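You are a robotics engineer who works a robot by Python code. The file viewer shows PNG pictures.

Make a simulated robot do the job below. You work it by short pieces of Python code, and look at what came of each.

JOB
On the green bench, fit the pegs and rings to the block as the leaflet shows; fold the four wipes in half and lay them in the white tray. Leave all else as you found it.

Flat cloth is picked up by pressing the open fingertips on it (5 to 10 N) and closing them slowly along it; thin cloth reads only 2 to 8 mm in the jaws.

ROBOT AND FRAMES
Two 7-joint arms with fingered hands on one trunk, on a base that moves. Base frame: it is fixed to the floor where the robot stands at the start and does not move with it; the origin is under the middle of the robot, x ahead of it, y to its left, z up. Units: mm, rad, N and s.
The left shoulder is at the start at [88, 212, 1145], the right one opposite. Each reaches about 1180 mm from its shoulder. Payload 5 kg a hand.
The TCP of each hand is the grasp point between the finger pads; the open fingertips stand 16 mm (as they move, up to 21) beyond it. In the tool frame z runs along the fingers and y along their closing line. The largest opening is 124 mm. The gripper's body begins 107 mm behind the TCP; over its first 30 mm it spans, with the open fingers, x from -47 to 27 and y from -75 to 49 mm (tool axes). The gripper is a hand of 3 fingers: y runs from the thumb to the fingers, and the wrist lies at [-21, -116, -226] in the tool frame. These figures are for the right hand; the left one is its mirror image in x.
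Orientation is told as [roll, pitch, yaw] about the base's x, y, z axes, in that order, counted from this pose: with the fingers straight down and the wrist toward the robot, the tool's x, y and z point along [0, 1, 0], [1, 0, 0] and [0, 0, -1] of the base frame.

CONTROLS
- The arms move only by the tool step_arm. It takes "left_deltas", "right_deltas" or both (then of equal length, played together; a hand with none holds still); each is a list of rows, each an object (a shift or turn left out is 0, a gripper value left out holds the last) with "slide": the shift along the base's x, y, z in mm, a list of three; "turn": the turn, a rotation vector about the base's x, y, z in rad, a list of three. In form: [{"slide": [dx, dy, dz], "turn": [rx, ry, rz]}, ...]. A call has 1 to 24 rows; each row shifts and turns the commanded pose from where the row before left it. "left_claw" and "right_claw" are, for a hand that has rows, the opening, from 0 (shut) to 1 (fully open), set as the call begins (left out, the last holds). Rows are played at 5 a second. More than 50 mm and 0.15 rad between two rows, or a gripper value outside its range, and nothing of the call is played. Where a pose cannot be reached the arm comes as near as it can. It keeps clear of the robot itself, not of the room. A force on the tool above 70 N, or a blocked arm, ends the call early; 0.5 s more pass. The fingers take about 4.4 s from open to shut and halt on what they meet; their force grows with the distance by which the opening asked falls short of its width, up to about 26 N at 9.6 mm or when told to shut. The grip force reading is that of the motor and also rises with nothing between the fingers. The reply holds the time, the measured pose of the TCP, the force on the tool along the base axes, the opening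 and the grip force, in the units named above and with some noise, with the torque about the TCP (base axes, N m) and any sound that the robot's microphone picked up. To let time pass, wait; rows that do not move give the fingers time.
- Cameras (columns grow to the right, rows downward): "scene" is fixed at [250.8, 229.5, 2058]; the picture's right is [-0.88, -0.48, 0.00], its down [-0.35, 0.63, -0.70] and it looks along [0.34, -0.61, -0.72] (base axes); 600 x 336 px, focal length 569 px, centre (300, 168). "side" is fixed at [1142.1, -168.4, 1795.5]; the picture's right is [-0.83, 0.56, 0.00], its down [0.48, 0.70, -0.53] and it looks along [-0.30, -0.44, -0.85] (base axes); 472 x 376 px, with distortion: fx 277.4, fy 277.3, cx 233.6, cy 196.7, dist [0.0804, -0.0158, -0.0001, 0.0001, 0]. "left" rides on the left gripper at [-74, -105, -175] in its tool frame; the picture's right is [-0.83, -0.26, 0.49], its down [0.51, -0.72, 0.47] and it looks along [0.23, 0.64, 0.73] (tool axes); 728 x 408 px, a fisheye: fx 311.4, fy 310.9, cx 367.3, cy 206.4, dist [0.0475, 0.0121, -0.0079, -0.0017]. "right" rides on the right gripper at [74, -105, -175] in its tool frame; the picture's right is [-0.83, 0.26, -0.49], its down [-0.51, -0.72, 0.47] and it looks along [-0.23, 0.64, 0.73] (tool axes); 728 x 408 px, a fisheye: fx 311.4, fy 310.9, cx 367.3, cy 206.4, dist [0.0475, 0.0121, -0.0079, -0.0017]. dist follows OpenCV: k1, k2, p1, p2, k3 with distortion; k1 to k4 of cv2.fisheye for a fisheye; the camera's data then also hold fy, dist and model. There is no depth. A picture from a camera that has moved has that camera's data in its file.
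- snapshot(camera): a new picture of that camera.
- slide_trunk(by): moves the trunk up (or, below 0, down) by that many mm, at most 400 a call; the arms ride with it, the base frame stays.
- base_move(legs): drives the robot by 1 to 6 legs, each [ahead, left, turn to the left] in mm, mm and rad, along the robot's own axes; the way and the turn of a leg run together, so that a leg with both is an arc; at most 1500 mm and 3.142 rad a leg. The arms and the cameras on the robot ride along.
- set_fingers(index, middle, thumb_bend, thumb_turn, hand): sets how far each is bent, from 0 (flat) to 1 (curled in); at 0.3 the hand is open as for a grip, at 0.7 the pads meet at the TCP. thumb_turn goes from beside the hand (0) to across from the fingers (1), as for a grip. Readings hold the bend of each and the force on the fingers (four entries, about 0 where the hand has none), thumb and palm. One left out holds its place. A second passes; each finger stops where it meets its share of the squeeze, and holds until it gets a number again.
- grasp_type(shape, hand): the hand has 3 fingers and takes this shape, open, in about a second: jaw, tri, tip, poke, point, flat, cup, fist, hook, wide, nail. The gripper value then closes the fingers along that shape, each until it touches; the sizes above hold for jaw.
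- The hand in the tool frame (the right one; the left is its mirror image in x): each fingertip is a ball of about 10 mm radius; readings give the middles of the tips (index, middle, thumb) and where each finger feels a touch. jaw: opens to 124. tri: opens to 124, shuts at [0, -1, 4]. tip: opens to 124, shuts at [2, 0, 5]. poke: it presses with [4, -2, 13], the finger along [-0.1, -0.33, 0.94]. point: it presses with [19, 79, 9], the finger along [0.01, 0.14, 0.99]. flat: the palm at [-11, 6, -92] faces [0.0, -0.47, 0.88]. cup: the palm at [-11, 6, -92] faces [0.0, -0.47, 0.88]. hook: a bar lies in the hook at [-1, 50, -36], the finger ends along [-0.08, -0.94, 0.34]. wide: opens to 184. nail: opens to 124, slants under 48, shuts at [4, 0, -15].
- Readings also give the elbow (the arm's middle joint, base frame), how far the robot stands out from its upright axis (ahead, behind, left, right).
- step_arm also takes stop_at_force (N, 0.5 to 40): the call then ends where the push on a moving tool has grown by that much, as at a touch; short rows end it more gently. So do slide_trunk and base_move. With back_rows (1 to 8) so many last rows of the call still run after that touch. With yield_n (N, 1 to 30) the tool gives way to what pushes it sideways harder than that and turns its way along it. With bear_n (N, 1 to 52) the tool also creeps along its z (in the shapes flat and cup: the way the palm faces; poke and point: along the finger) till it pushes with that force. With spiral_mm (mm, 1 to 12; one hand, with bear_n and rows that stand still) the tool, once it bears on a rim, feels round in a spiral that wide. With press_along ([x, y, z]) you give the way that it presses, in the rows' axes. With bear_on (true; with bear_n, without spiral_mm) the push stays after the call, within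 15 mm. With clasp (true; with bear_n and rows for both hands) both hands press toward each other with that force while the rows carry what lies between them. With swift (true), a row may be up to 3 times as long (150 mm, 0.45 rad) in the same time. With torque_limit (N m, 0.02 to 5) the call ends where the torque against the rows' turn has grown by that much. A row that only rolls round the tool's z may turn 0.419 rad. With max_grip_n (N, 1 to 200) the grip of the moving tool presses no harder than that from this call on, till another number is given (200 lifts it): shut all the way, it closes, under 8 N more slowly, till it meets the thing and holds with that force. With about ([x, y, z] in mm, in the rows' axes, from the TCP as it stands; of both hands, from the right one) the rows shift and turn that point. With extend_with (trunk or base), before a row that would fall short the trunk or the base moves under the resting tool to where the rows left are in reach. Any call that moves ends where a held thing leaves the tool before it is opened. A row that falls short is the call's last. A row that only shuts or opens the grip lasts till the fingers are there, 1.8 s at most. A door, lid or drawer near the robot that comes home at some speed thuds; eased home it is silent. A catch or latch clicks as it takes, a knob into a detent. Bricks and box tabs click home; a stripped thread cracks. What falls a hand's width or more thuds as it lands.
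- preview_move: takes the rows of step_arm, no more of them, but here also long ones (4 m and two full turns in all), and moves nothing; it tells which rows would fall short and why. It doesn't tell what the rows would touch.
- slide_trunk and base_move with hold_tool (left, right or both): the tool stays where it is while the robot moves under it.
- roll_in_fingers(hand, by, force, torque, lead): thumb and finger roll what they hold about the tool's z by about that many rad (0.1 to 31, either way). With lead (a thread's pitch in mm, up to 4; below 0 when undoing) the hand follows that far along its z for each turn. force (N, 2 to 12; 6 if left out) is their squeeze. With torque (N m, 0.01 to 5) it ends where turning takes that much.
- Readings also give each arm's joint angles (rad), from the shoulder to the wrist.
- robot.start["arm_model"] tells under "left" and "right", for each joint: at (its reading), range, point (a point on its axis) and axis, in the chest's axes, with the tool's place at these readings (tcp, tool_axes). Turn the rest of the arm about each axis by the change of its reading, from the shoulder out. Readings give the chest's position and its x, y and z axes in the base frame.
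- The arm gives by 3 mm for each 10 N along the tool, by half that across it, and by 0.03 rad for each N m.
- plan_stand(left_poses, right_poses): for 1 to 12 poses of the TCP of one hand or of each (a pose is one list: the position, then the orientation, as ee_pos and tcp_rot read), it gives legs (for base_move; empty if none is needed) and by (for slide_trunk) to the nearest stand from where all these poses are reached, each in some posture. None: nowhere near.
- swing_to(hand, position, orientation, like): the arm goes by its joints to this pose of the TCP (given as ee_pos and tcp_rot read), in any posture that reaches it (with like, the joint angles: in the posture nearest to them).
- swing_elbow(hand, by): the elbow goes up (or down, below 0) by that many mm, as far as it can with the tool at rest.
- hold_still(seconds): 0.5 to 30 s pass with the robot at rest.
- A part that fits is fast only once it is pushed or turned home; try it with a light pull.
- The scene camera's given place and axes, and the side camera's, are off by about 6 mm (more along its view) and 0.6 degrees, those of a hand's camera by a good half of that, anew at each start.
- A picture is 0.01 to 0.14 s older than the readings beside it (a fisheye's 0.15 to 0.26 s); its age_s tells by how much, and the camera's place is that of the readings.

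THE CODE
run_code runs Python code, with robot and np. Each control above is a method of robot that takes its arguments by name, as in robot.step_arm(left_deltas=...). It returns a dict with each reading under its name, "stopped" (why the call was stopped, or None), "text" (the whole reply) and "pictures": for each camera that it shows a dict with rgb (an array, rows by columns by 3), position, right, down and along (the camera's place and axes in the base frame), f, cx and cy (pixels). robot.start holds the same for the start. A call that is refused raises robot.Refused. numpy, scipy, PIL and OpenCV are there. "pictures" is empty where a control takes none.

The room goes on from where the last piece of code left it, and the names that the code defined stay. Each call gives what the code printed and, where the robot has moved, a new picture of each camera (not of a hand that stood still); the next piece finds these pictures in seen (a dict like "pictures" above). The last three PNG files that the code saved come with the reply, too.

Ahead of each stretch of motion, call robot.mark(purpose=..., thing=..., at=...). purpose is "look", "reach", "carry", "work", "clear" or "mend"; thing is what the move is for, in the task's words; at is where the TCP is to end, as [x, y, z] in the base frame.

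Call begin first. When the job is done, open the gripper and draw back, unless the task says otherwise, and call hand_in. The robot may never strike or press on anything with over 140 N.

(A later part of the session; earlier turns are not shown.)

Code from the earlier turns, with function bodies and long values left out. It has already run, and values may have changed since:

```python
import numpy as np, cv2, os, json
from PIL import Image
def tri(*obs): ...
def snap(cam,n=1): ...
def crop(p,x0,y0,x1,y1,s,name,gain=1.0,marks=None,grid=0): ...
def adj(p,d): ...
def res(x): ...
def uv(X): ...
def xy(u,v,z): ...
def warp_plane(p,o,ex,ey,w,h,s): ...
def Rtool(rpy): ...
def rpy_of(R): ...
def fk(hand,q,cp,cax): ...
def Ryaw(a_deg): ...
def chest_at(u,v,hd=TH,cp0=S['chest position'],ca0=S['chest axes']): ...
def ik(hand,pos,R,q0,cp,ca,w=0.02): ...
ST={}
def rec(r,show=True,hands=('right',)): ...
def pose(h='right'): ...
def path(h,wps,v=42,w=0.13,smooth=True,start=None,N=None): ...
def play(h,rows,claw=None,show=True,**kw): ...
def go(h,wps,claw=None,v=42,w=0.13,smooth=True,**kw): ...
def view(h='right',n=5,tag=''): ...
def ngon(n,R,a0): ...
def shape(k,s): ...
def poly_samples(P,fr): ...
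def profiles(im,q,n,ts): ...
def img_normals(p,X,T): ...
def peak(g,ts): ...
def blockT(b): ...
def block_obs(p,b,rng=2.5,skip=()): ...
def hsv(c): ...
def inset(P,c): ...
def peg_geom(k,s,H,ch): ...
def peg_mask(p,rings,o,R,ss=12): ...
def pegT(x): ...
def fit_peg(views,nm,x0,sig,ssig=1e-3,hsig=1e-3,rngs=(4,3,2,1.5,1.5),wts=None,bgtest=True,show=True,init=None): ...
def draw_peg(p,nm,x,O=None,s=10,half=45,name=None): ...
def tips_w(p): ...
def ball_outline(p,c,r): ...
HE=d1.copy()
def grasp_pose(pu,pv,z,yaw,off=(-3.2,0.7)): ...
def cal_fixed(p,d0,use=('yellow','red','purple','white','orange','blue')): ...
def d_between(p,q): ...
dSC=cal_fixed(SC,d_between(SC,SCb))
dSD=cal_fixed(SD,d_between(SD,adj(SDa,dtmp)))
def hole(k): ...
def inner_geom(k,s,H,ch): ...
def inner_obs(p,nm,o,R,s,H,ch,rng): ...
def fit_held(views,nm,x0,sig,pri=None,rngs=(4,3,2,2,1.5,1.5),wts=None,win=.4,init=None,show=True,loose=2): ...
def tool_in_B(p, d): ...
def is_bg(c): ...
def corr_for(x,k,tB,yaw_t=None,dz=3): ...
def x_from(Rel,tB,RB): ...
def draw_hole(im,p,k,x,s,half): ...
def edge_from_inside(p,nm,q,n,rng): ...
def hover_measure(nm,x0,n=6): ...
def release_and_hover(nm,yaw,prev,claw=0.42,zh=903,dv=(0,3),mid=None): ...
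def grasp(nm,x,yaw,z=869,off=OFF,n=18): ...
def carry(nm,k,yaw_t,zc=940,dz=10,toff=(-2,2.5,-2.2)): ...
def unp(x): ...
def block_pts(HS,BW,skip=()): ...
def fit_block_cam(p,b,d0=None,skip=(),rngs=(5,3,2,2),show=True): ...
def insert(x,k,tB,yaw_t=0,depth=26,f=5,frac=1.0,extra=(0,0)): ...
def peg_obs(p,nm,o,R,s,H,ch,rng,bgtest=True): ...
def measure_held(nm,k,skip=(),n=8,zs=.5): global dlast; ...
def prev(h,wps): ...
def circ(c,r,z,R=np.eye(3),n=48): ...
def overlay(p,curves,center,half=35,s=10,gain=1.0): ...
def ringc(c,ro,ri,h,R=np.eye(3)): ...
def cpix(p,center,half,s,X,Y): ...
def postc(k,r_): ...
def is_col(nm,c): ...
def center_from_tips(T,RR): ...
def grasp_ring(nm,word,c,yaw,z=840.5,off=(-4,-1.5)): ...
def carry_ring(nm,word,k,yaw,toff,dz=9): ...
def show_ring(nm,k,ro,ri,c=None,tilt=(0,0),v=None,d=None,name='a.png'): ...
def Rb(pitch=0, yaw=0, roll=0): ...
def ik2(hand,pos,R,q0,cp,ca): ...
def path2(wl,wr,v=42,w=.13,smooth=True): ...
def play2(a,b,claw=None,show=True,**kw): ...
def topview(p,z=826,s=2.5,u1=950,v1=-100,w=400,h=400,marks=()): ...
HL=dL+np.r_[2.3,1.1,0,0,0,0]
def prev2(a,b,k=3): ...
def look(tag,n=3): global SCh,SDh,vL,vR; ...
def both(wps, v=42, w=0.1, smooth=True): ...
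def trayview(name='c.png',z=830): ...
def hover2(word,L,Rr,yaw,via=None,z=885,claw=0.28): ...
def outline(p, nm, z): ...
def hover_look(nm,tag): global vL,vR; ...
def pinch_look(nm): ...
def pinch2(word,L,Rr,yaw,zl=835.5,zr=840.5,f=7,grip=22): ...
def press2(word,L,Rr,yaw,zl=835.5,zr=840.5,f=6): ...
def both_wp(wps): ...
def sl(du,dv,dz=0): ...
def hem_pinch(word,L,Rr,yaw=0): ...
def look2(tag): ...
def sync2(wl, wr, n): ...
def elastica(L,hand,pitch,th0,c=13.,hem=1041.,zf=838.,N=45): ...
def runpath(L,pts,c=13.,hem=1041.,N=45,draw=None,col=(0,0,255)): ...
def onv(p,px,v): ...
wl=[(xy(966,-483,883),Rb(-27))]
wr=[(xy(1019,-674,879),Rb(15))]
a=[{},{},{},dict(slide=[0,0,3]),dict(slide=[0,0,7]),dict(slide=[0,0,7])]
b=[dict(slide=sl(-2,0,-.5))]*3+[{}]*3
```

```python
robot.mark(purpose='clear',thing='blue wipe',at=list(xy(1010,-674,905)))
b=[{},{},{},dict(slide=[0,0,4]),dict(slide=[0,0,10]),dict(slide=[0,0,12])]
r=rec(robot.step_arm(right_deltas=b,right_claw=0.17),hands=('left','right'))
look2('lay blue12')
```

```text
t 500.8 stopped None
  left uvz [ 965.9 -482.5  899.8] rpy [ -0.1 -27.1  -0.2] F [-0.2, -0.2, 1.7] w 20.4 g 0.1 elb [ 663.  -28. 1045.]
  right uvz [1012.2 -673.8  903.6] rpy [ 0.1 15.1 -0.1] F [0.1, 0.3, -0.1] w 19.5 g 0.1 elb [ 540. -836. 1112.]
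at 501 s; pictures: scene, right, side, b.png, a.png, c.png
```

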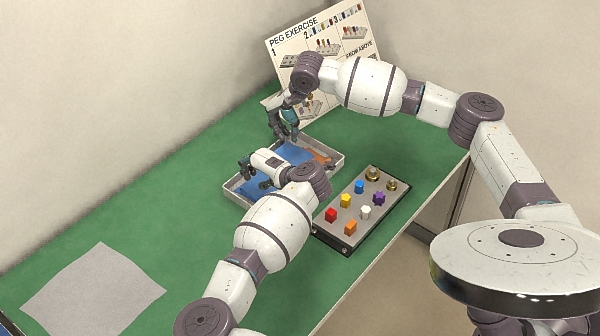

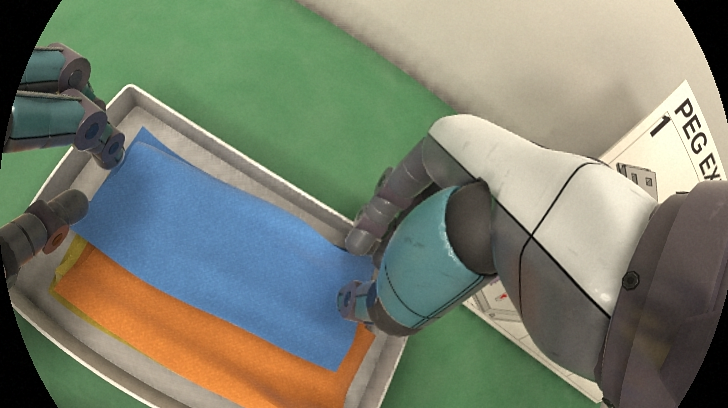

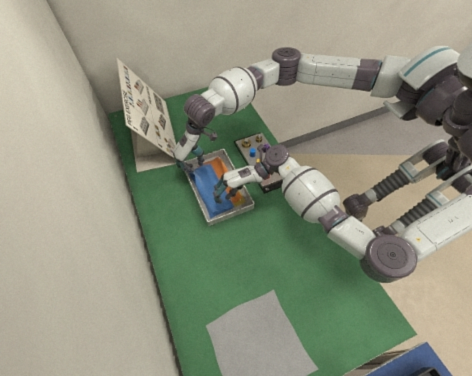

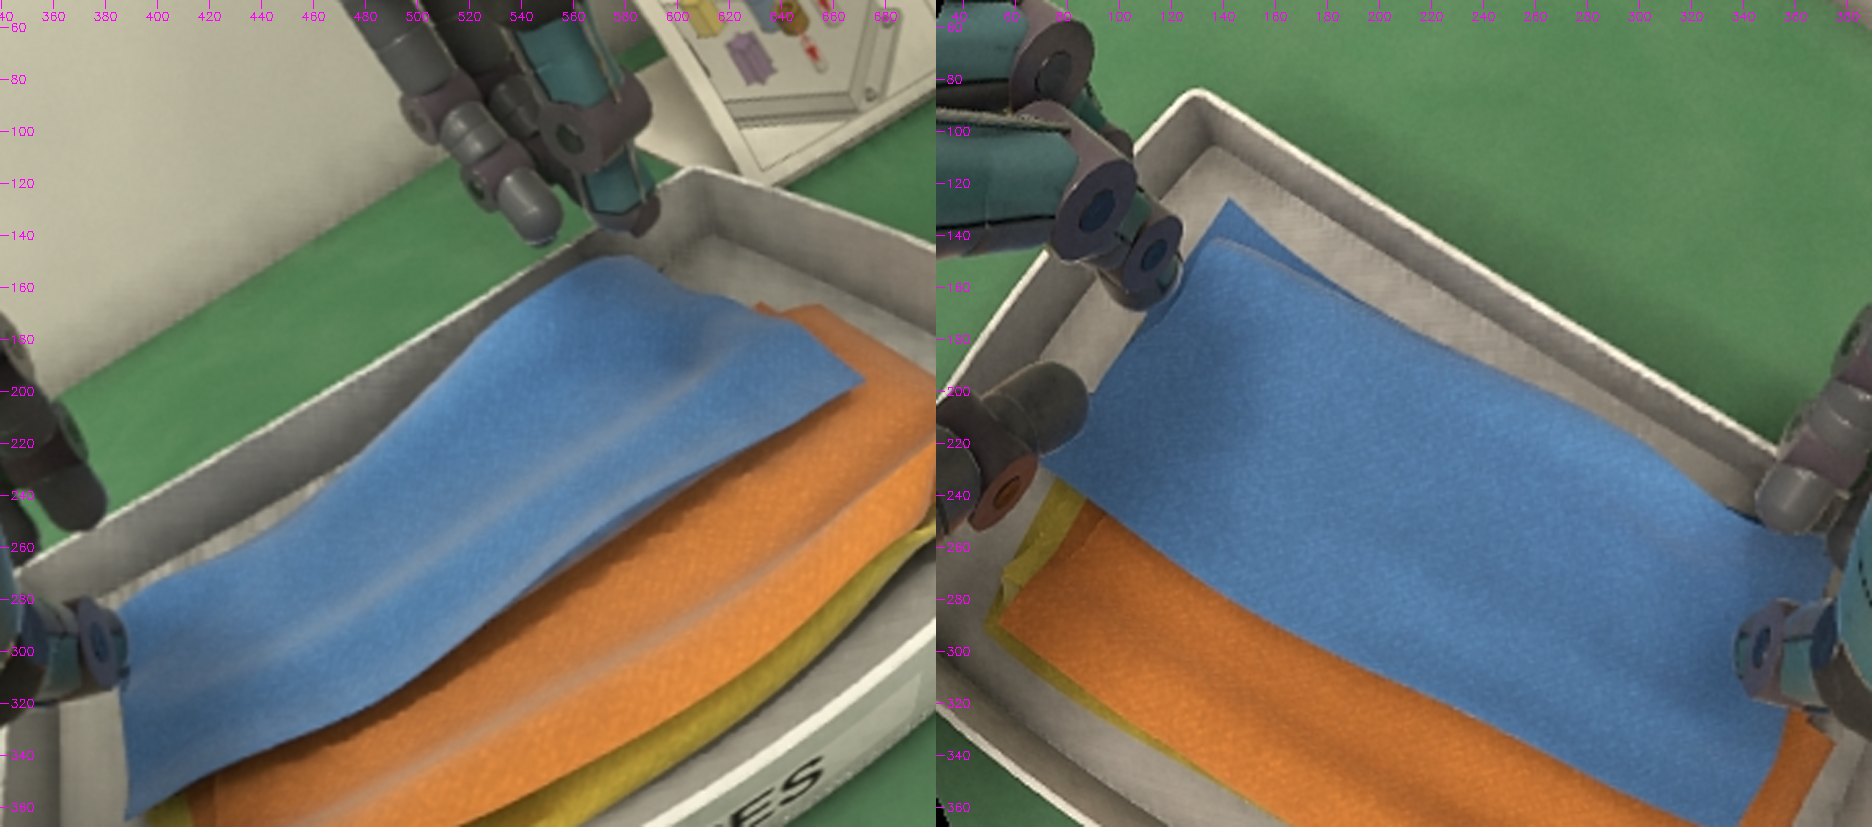

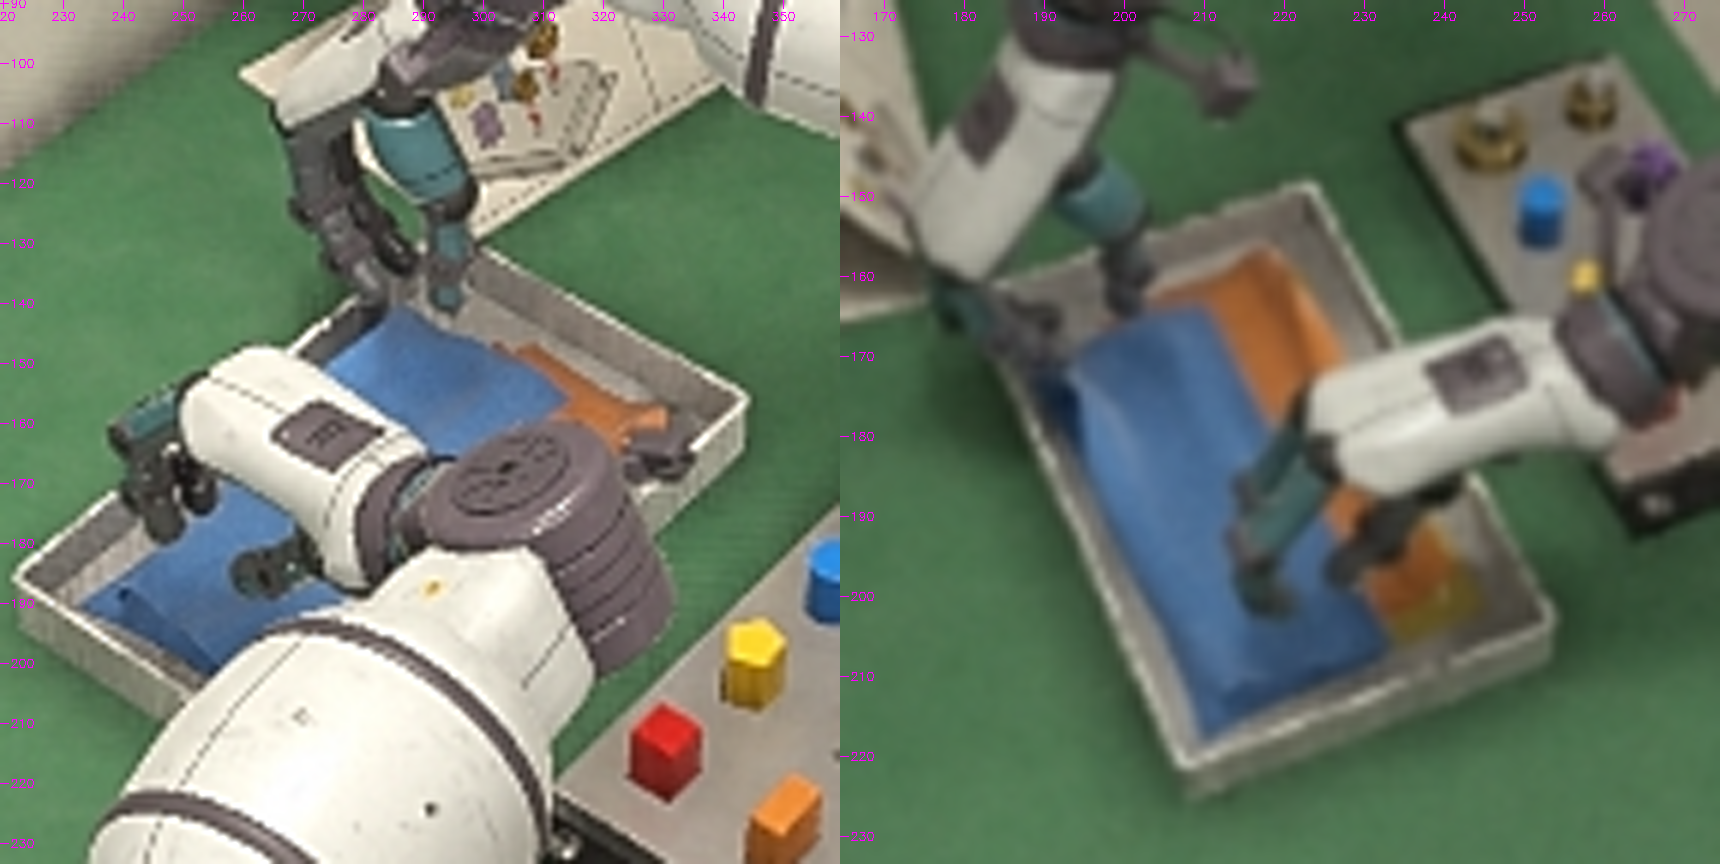

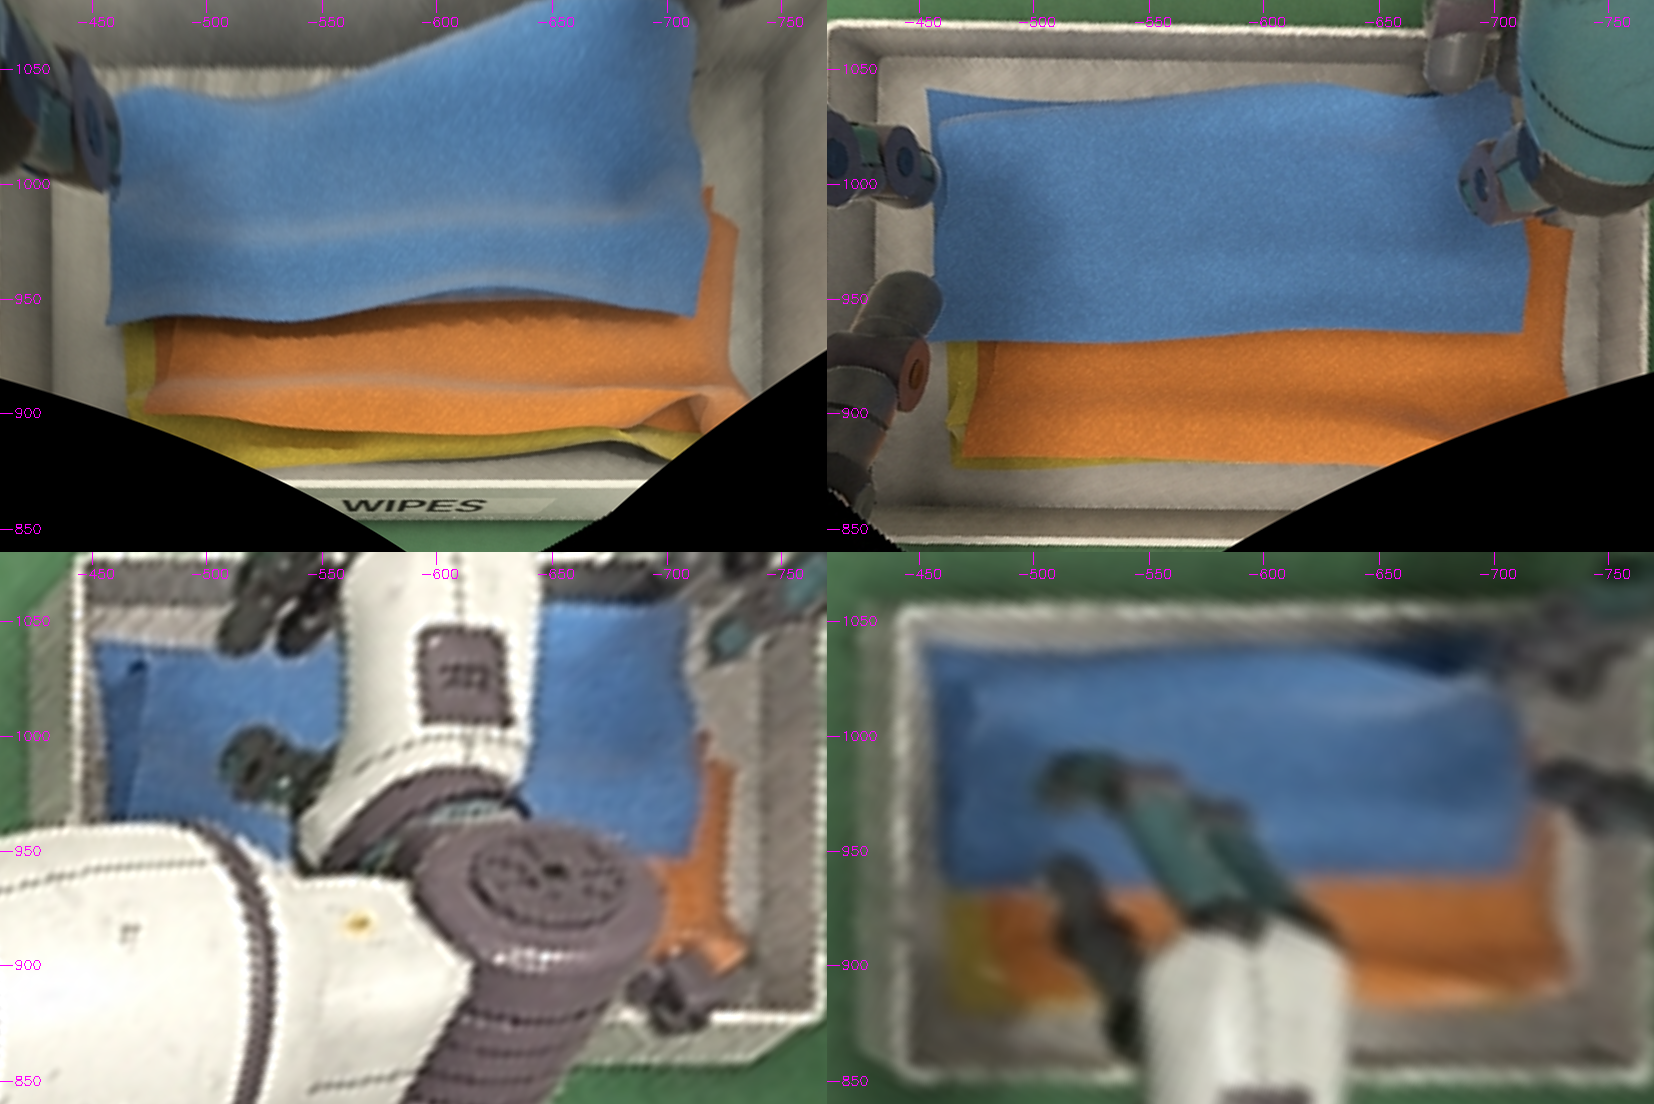

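```python
SCh=snap('scene',10); SDh=snap('side',10); vR=view('right',6,'b12'); vL=view('left',6,'b12')
Image.fromarray(np.hstack([crop(SCh,225,165,275,215,17,None,gain=1.7,grid=10),crop(SDh,195,180,245,230,17,None,gain=1.7,grid=10)])).save('a.png')
Image.fromarray(np.hstack([crop(SCh,265,125,315,175,17,None,gain=1.6,grid=10),crop(SDh,175,150,225,200,17,None,gain=1.7,grid=10)])).save('b.png')
Image.fromarray(np.hstack([crop(vR,100,110,200,210,6,None,gain=1.5,grid=10),crop(vR,300,200,400,300,6,None,gain=1.6,grid=10),crop(vL,530,120,630,220,6,None,gain=1.5,grid=10)])).save('c.png')
```

```text
at 501 s; pictures: a.png, b.png, c.png
```

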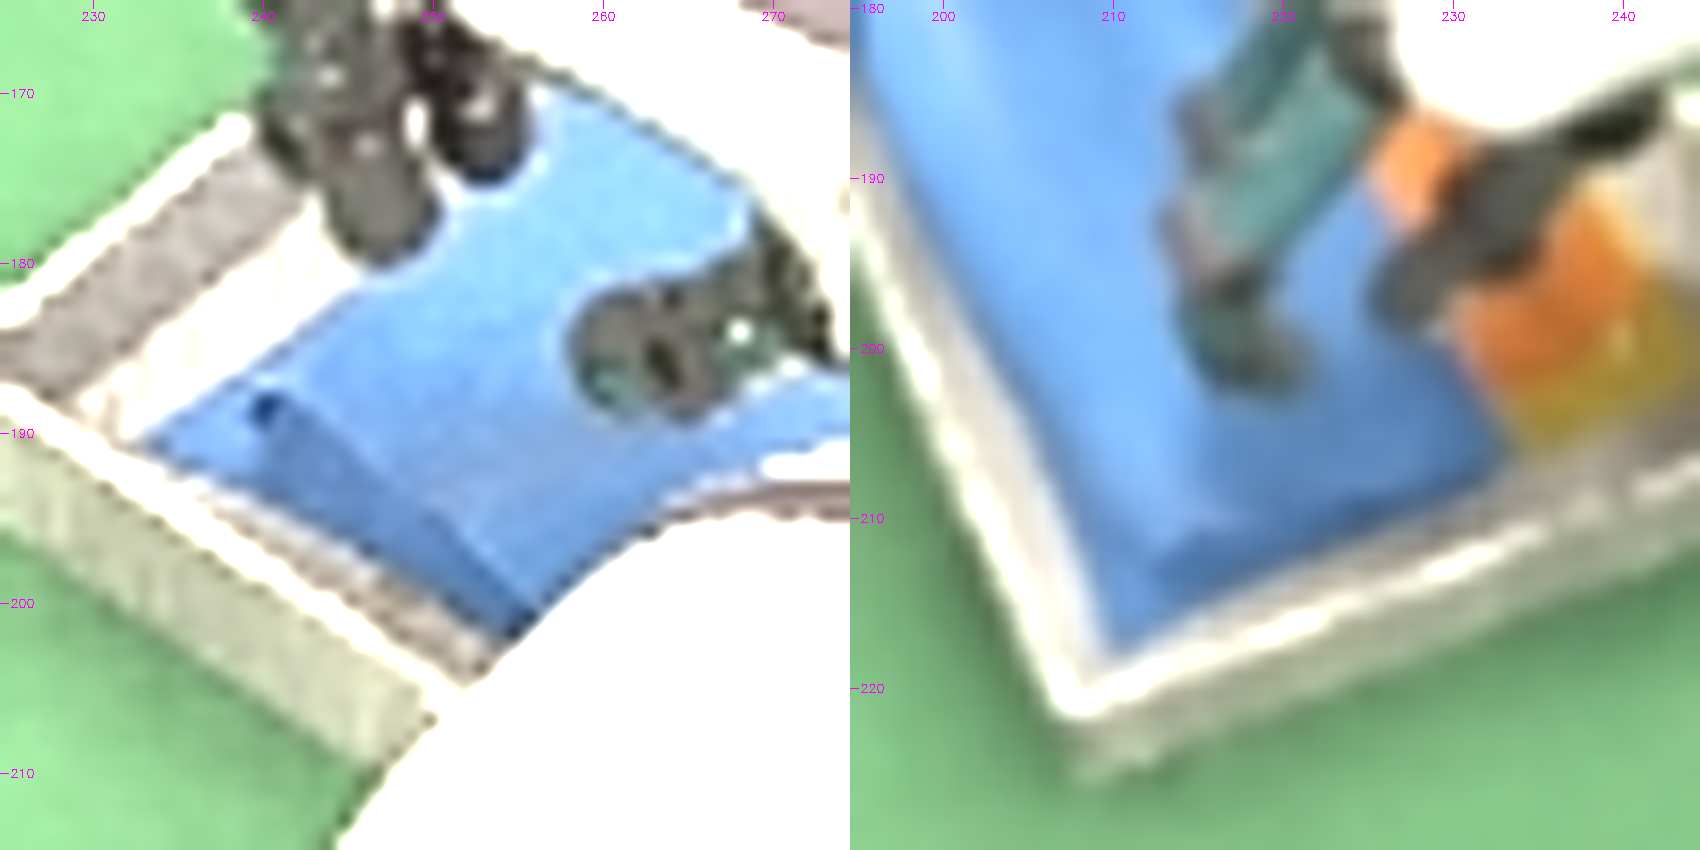

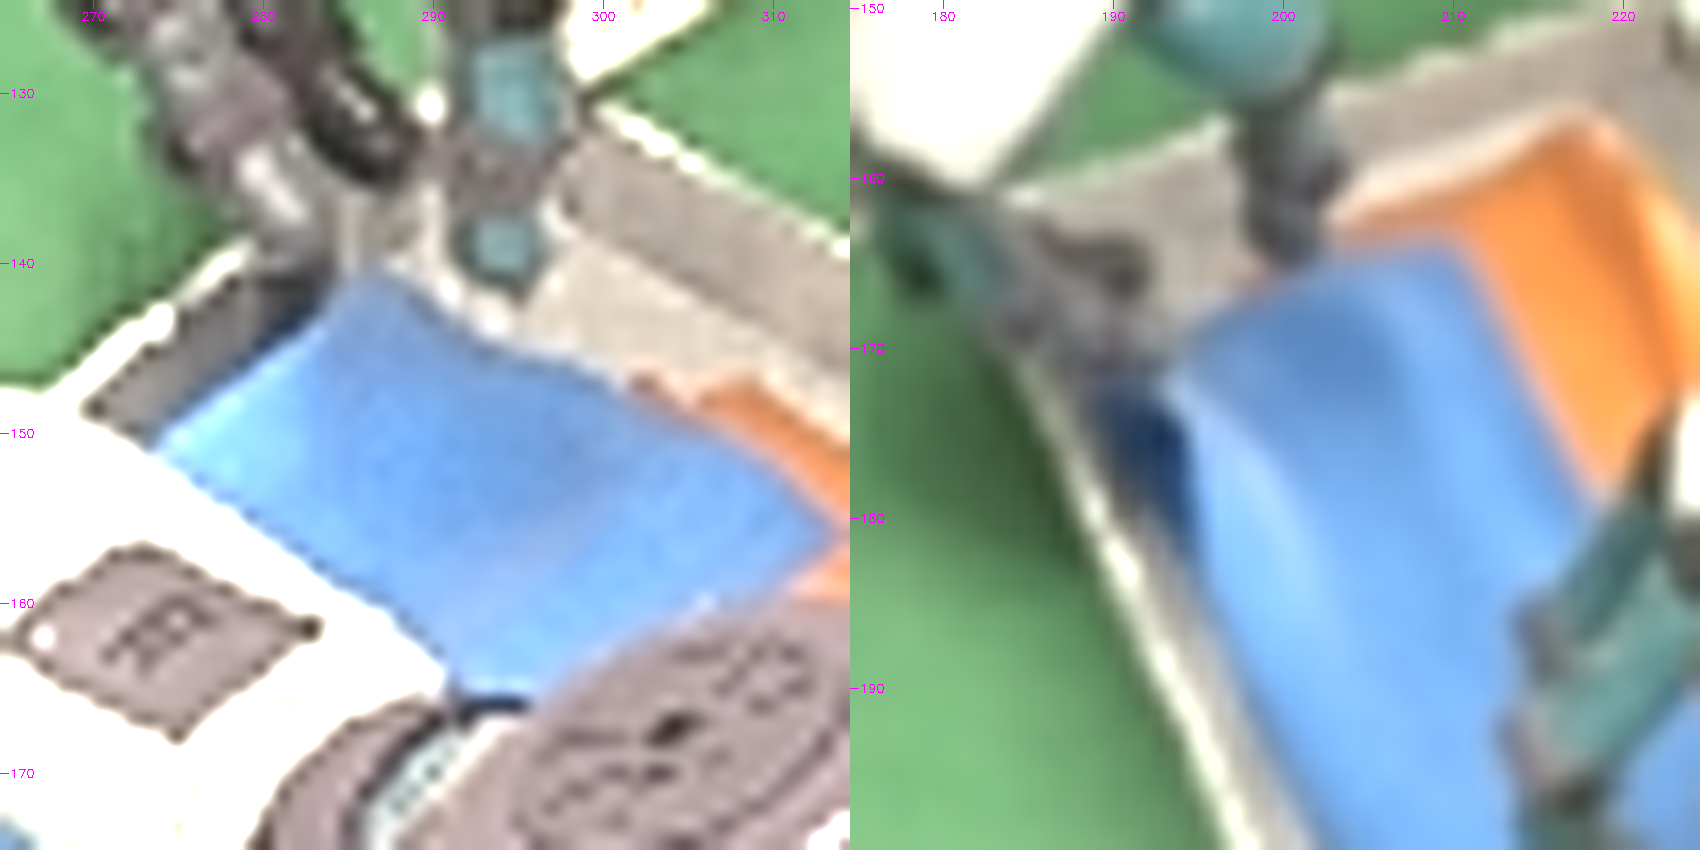

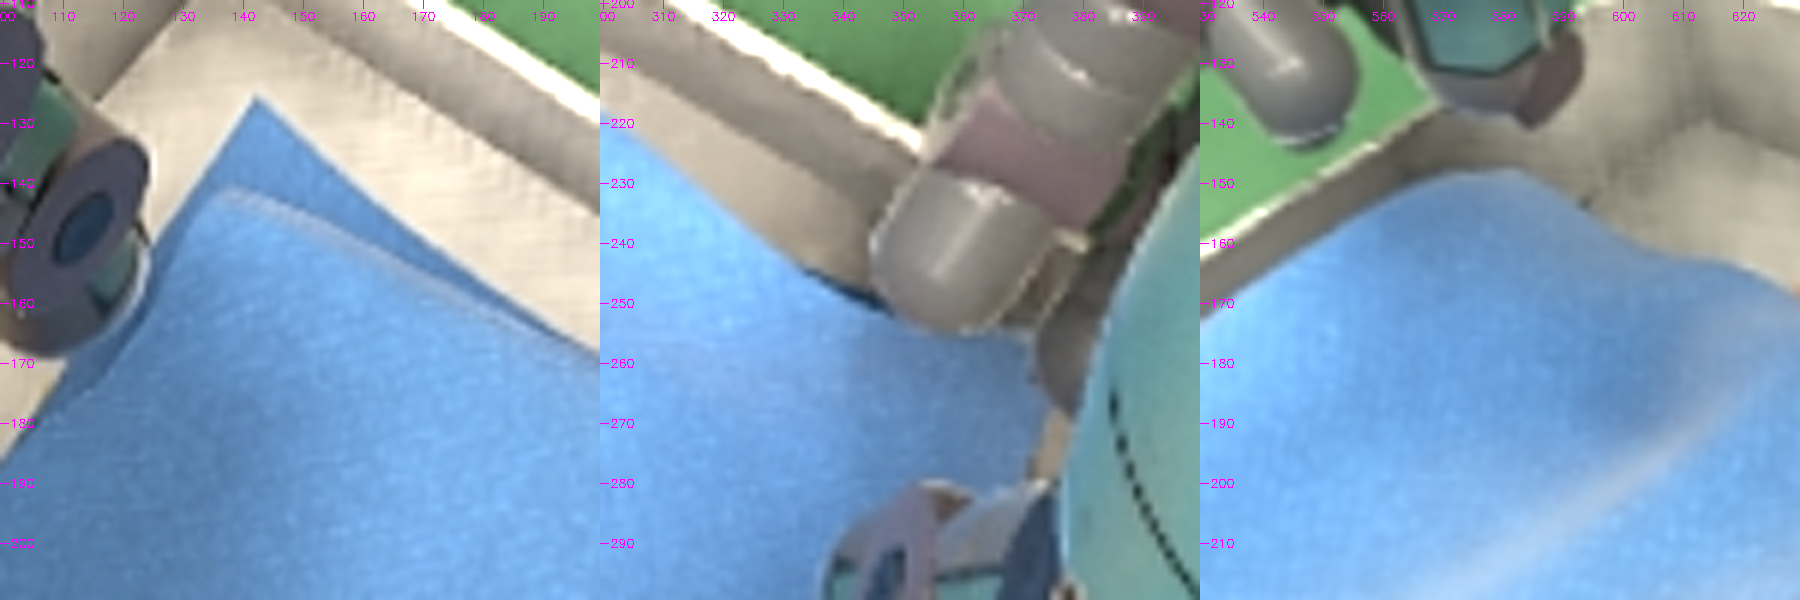

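```python
aL,aR,aC,aD=adj(vL,HL),adj(vR,HE),adj(SCh,dSC),adj(SDh,dSD)
X,e=tri((aC,(286,140.5)),(aD,(193,171.5))); print('right top',uv(X).round(1),e)
X,e=tri((aC,(286,140.5)),(aD,(193,171.5)),(aL,(582,147.5)),(aR,(371,257))); print('right top',uv(X).round(1),e)
X,e=tri((aC,(240,187.5)),(aD,(215.5,210.5)),(aR,(136.5,141))); print('left top fold',uv(X).round(1),e)
X,e=tri((aC,(239.5,190.5)),(aD,(212.5,213.5))); print('left top corner',uv(X).round(1),e)
X,e=tri((aC,(232.5,190.5)),(aD,(210,218)),(aR,(142,125))); print('left bottom corner',uv(X).round(1),e)
X,e=tri((aC,(314,156)),(aD,(210,163.5)),(aR,(338,372)),(aL,(672,195))); print('crease right',uv(X).round(1),e)
```

```text
right top [1029.  -671.2  869.2] [3.0, 3.0]
right top [1033.1 -687.3  853.4] [7.0, 8.6, 5.3, 5.1]
left top fold [1017.5 -465.   848.1] [4.9, 7.6, 5.8]
left top corner [1024.  -463.   834.1] [2.0, 2.0]
left bottom corner [1041.  -452.1  829.8] [1.6, 1.6, 1.0]
crease right [ 940.2 -707.7  833.6] [6.0, 1.1, 5.8, 2.8]
at 501 s; pictures: none, as the robot has not moved
```

```python
print(ST['left_fingertips'],ST['right_fingertips'])
robot.mark(purpose='work',thing='blue wipe',at=list(xy(994.5,-677,858)))
wl=[(xy(1000,-482,890),Rb(3)),(xy(1003,-482,872),Rb(5)),(xy(998,-482,862),Rb(5)),(xy(989,-482,853),Rb(5)),(xy(989,-482,853),Rb(5))]
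wr=[(xy(1012,-677,900),Rb(7)),(xy(1011.5,-677,885),Rb(5)),(xy(1005.5,-677,872),Rb(5)),(xy(994.5,-677,858),Rb(5)),(xy(994.5,-677,858),Rb(5))]
a,b=sync2(wl,wr,[5,2,2,3,1]); prev2(a,b)
r=play2(a,b)
look2('blue stroke')
```

```text
[[-9.2, 20.5, 5.0], [14.2, 19.8, 5.1], [-0.2, -22.2, 3.8]] [[8.7, 20.5, 4.7], [-15.8, 20.2, 4.6], [0.2, -22.1, 4.4]]
15 every row is in reach
left fingertips at the last pose, as now bent (base frame): [[896.0, -675.0, 846.0], [901.0, -651.0, 846.0], [857.0, -658.0, 851.0]]
right fingertips at the last pose, as now bent (base frame): [[868.0, -850.0, 851.0], [864.0, -873.0, 851.0], [825.0, -851.0, 856.0]]
t 504.0 stopped None
  left uvz [ 989.5 -482.3  852.7] rpy [ 0.3  4.8 -0. ] F [-0.4, 0.0, 1.5] w 20.1 g 0.1 elb [ 667.  -83. 1051.]
  right uvz [ 994.6 -677.2  858.1] rpy [-0.2  5.2 -0.2] F [0.2, 0.2, 0.4] w 19.5 g 0.0 elb [ 494. -876. 1088.]
at 504 s; pictures: scene, right, left, side, b.png, a.png, c.png
```

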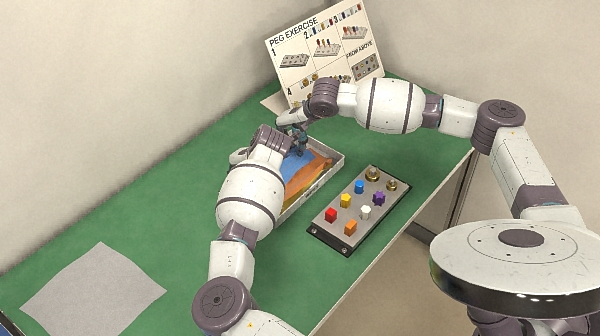

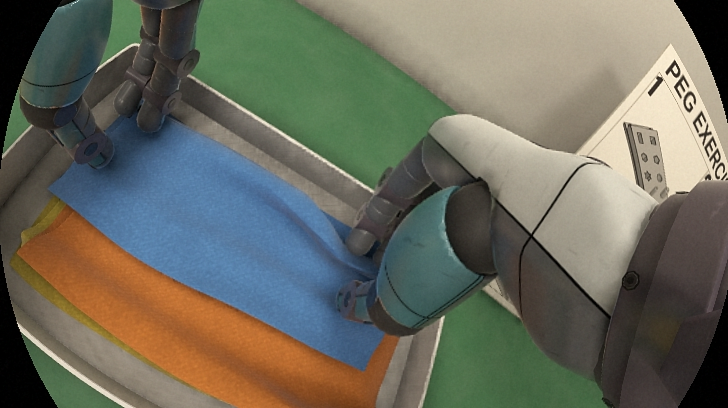

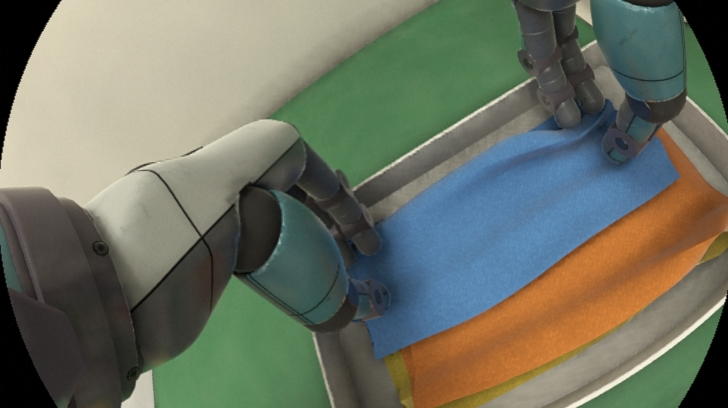

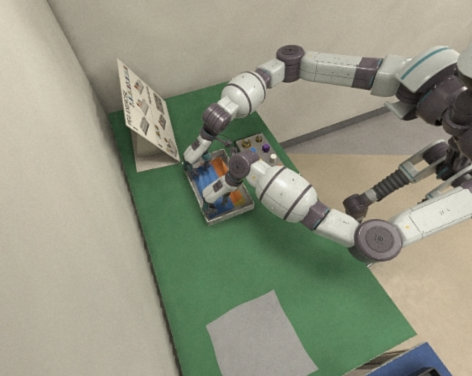

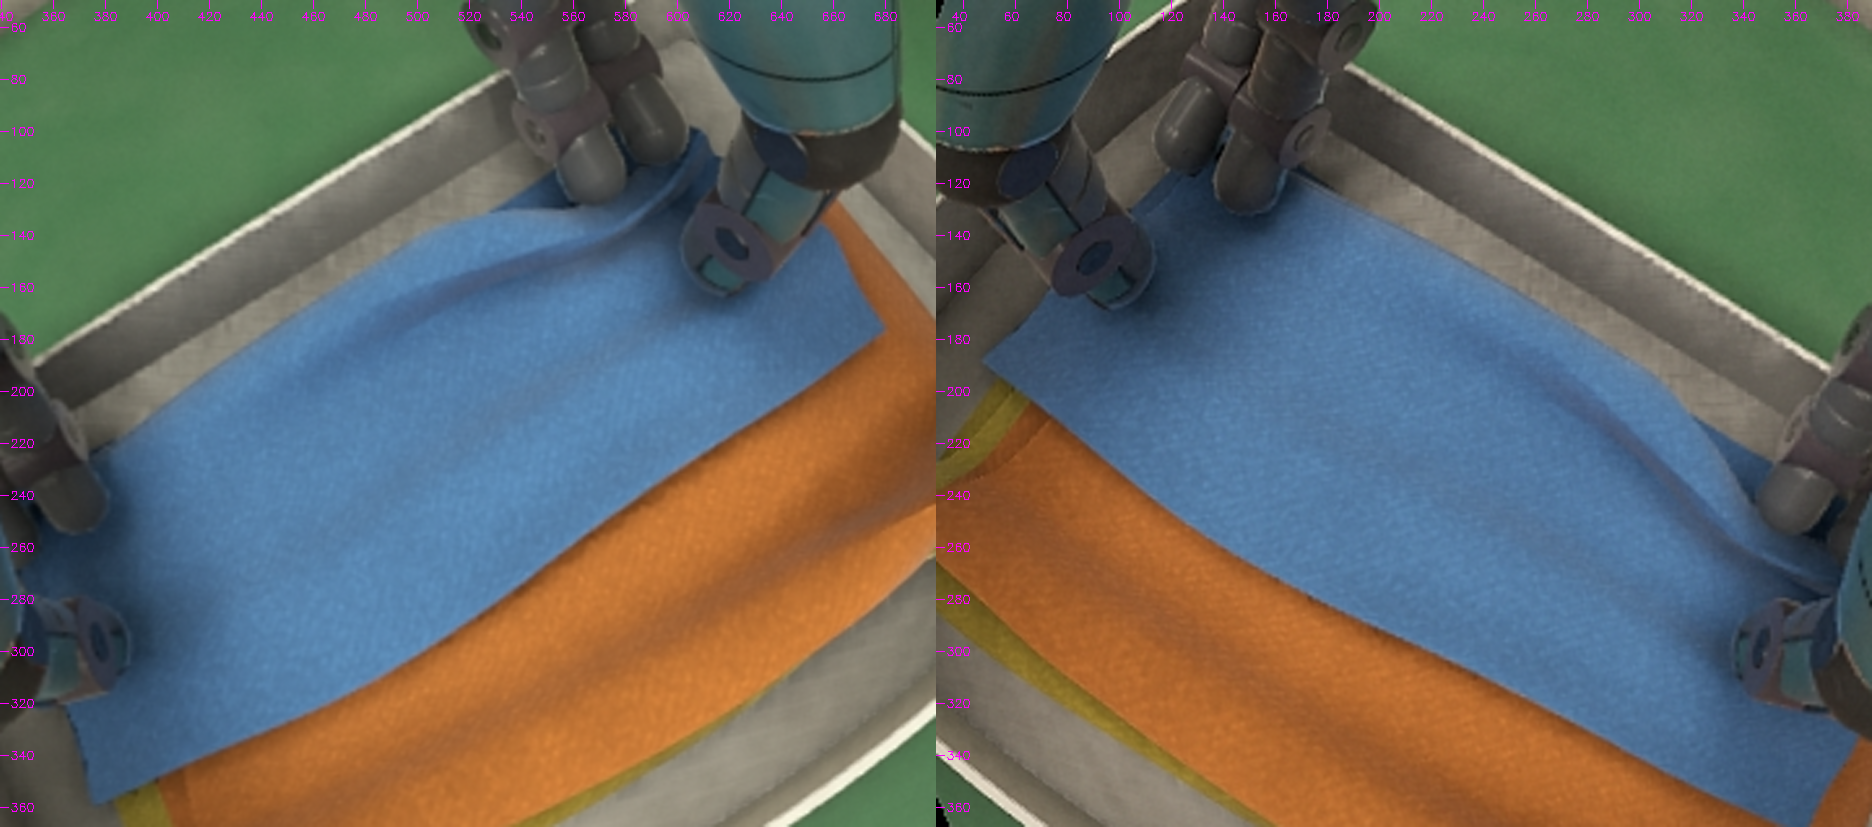

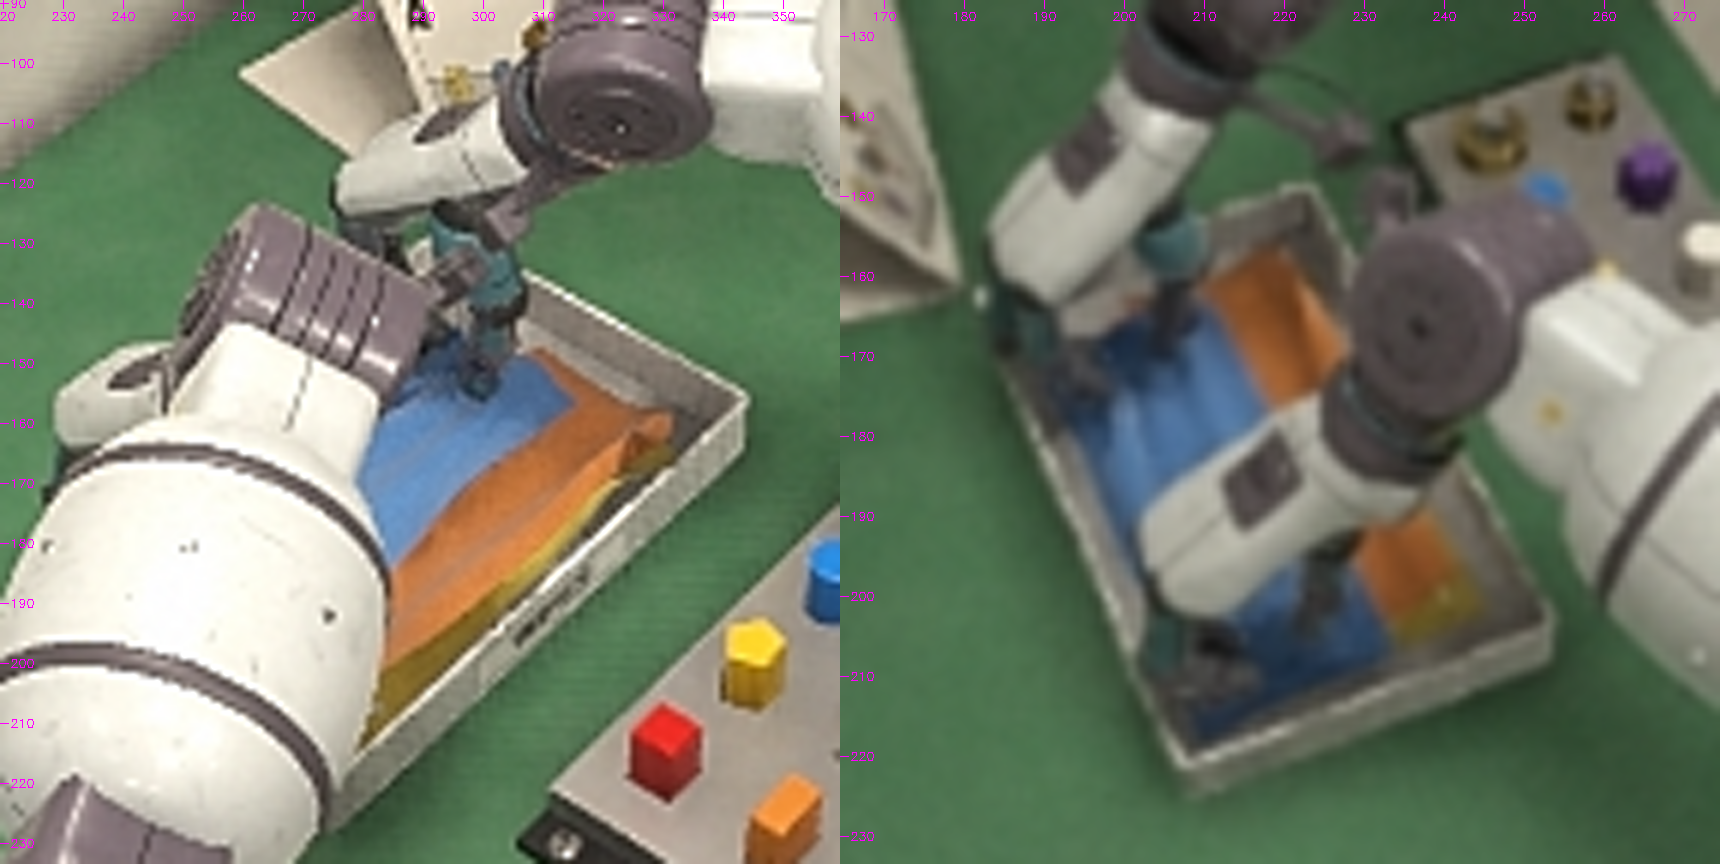

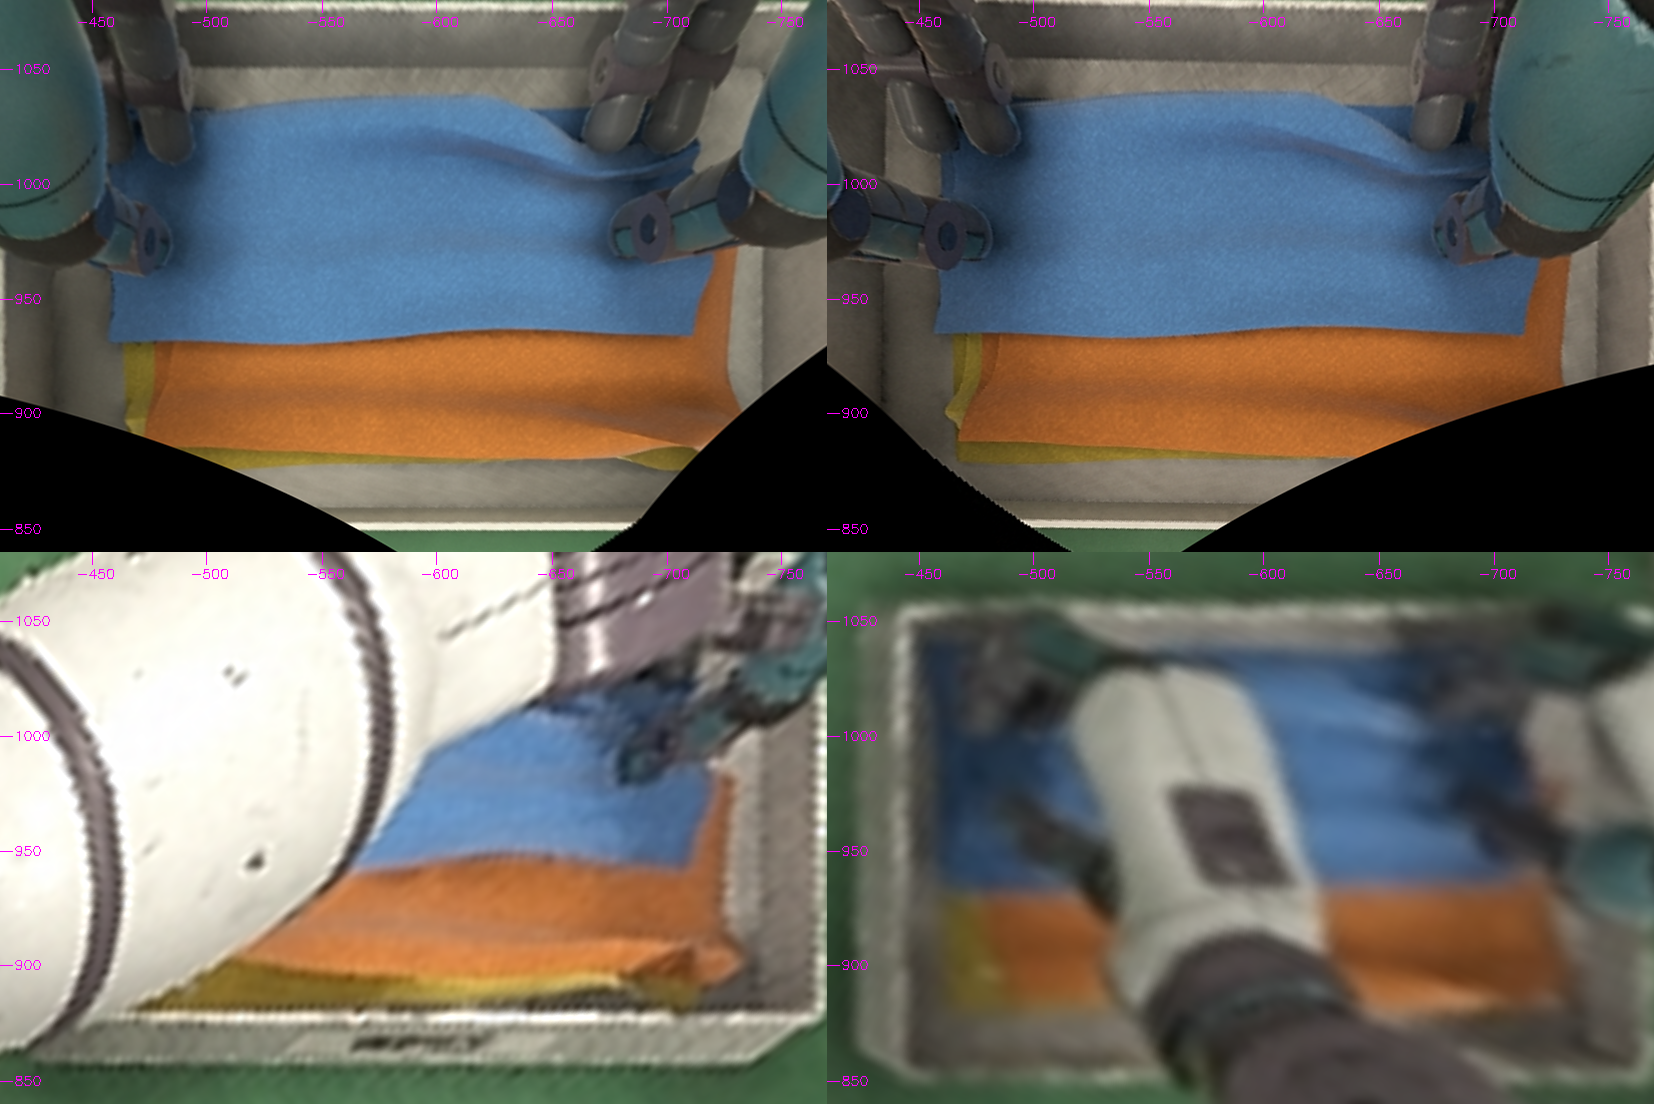

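```python
robot.mark(purpose='clear',thing='blue wipe',at=list(xy(1008,-670,915)))
wl=[(xy(993,-482,856),Rb(5)),(xy(998,-481,872),Rb(5)),(xy(1005,-470,910),Rb(5))]
wr=[(xy(1004,-677,860),Rb(5)),(xy(1009,-677,878),Rb(5)),(xy(1012,-667,915),Rb(5))]
a,b=sync2(wl,wr,[2,2,2])
r=play2(a,b)
look2('blue done?')
```

```text
t 506.4 stopped None
  left uvz [1004.7 -470.2  910.4] rpy [ 0.   5.3 -0. ] F [0.2, 0.2, 1.3] w 20.1 g 0.1 elb [ 672.  -81. 1079.]
  right uvz [1012.2 -667.6  914.9] rpy [0.2 4.9 0.3] F [0.0, 0.4, -0.1] w 19.8 g 0.1 elb [ 511. -864. 1109.]
at 506 s; pictures: scene, right, left, side, b.png, a.png, c.png
```

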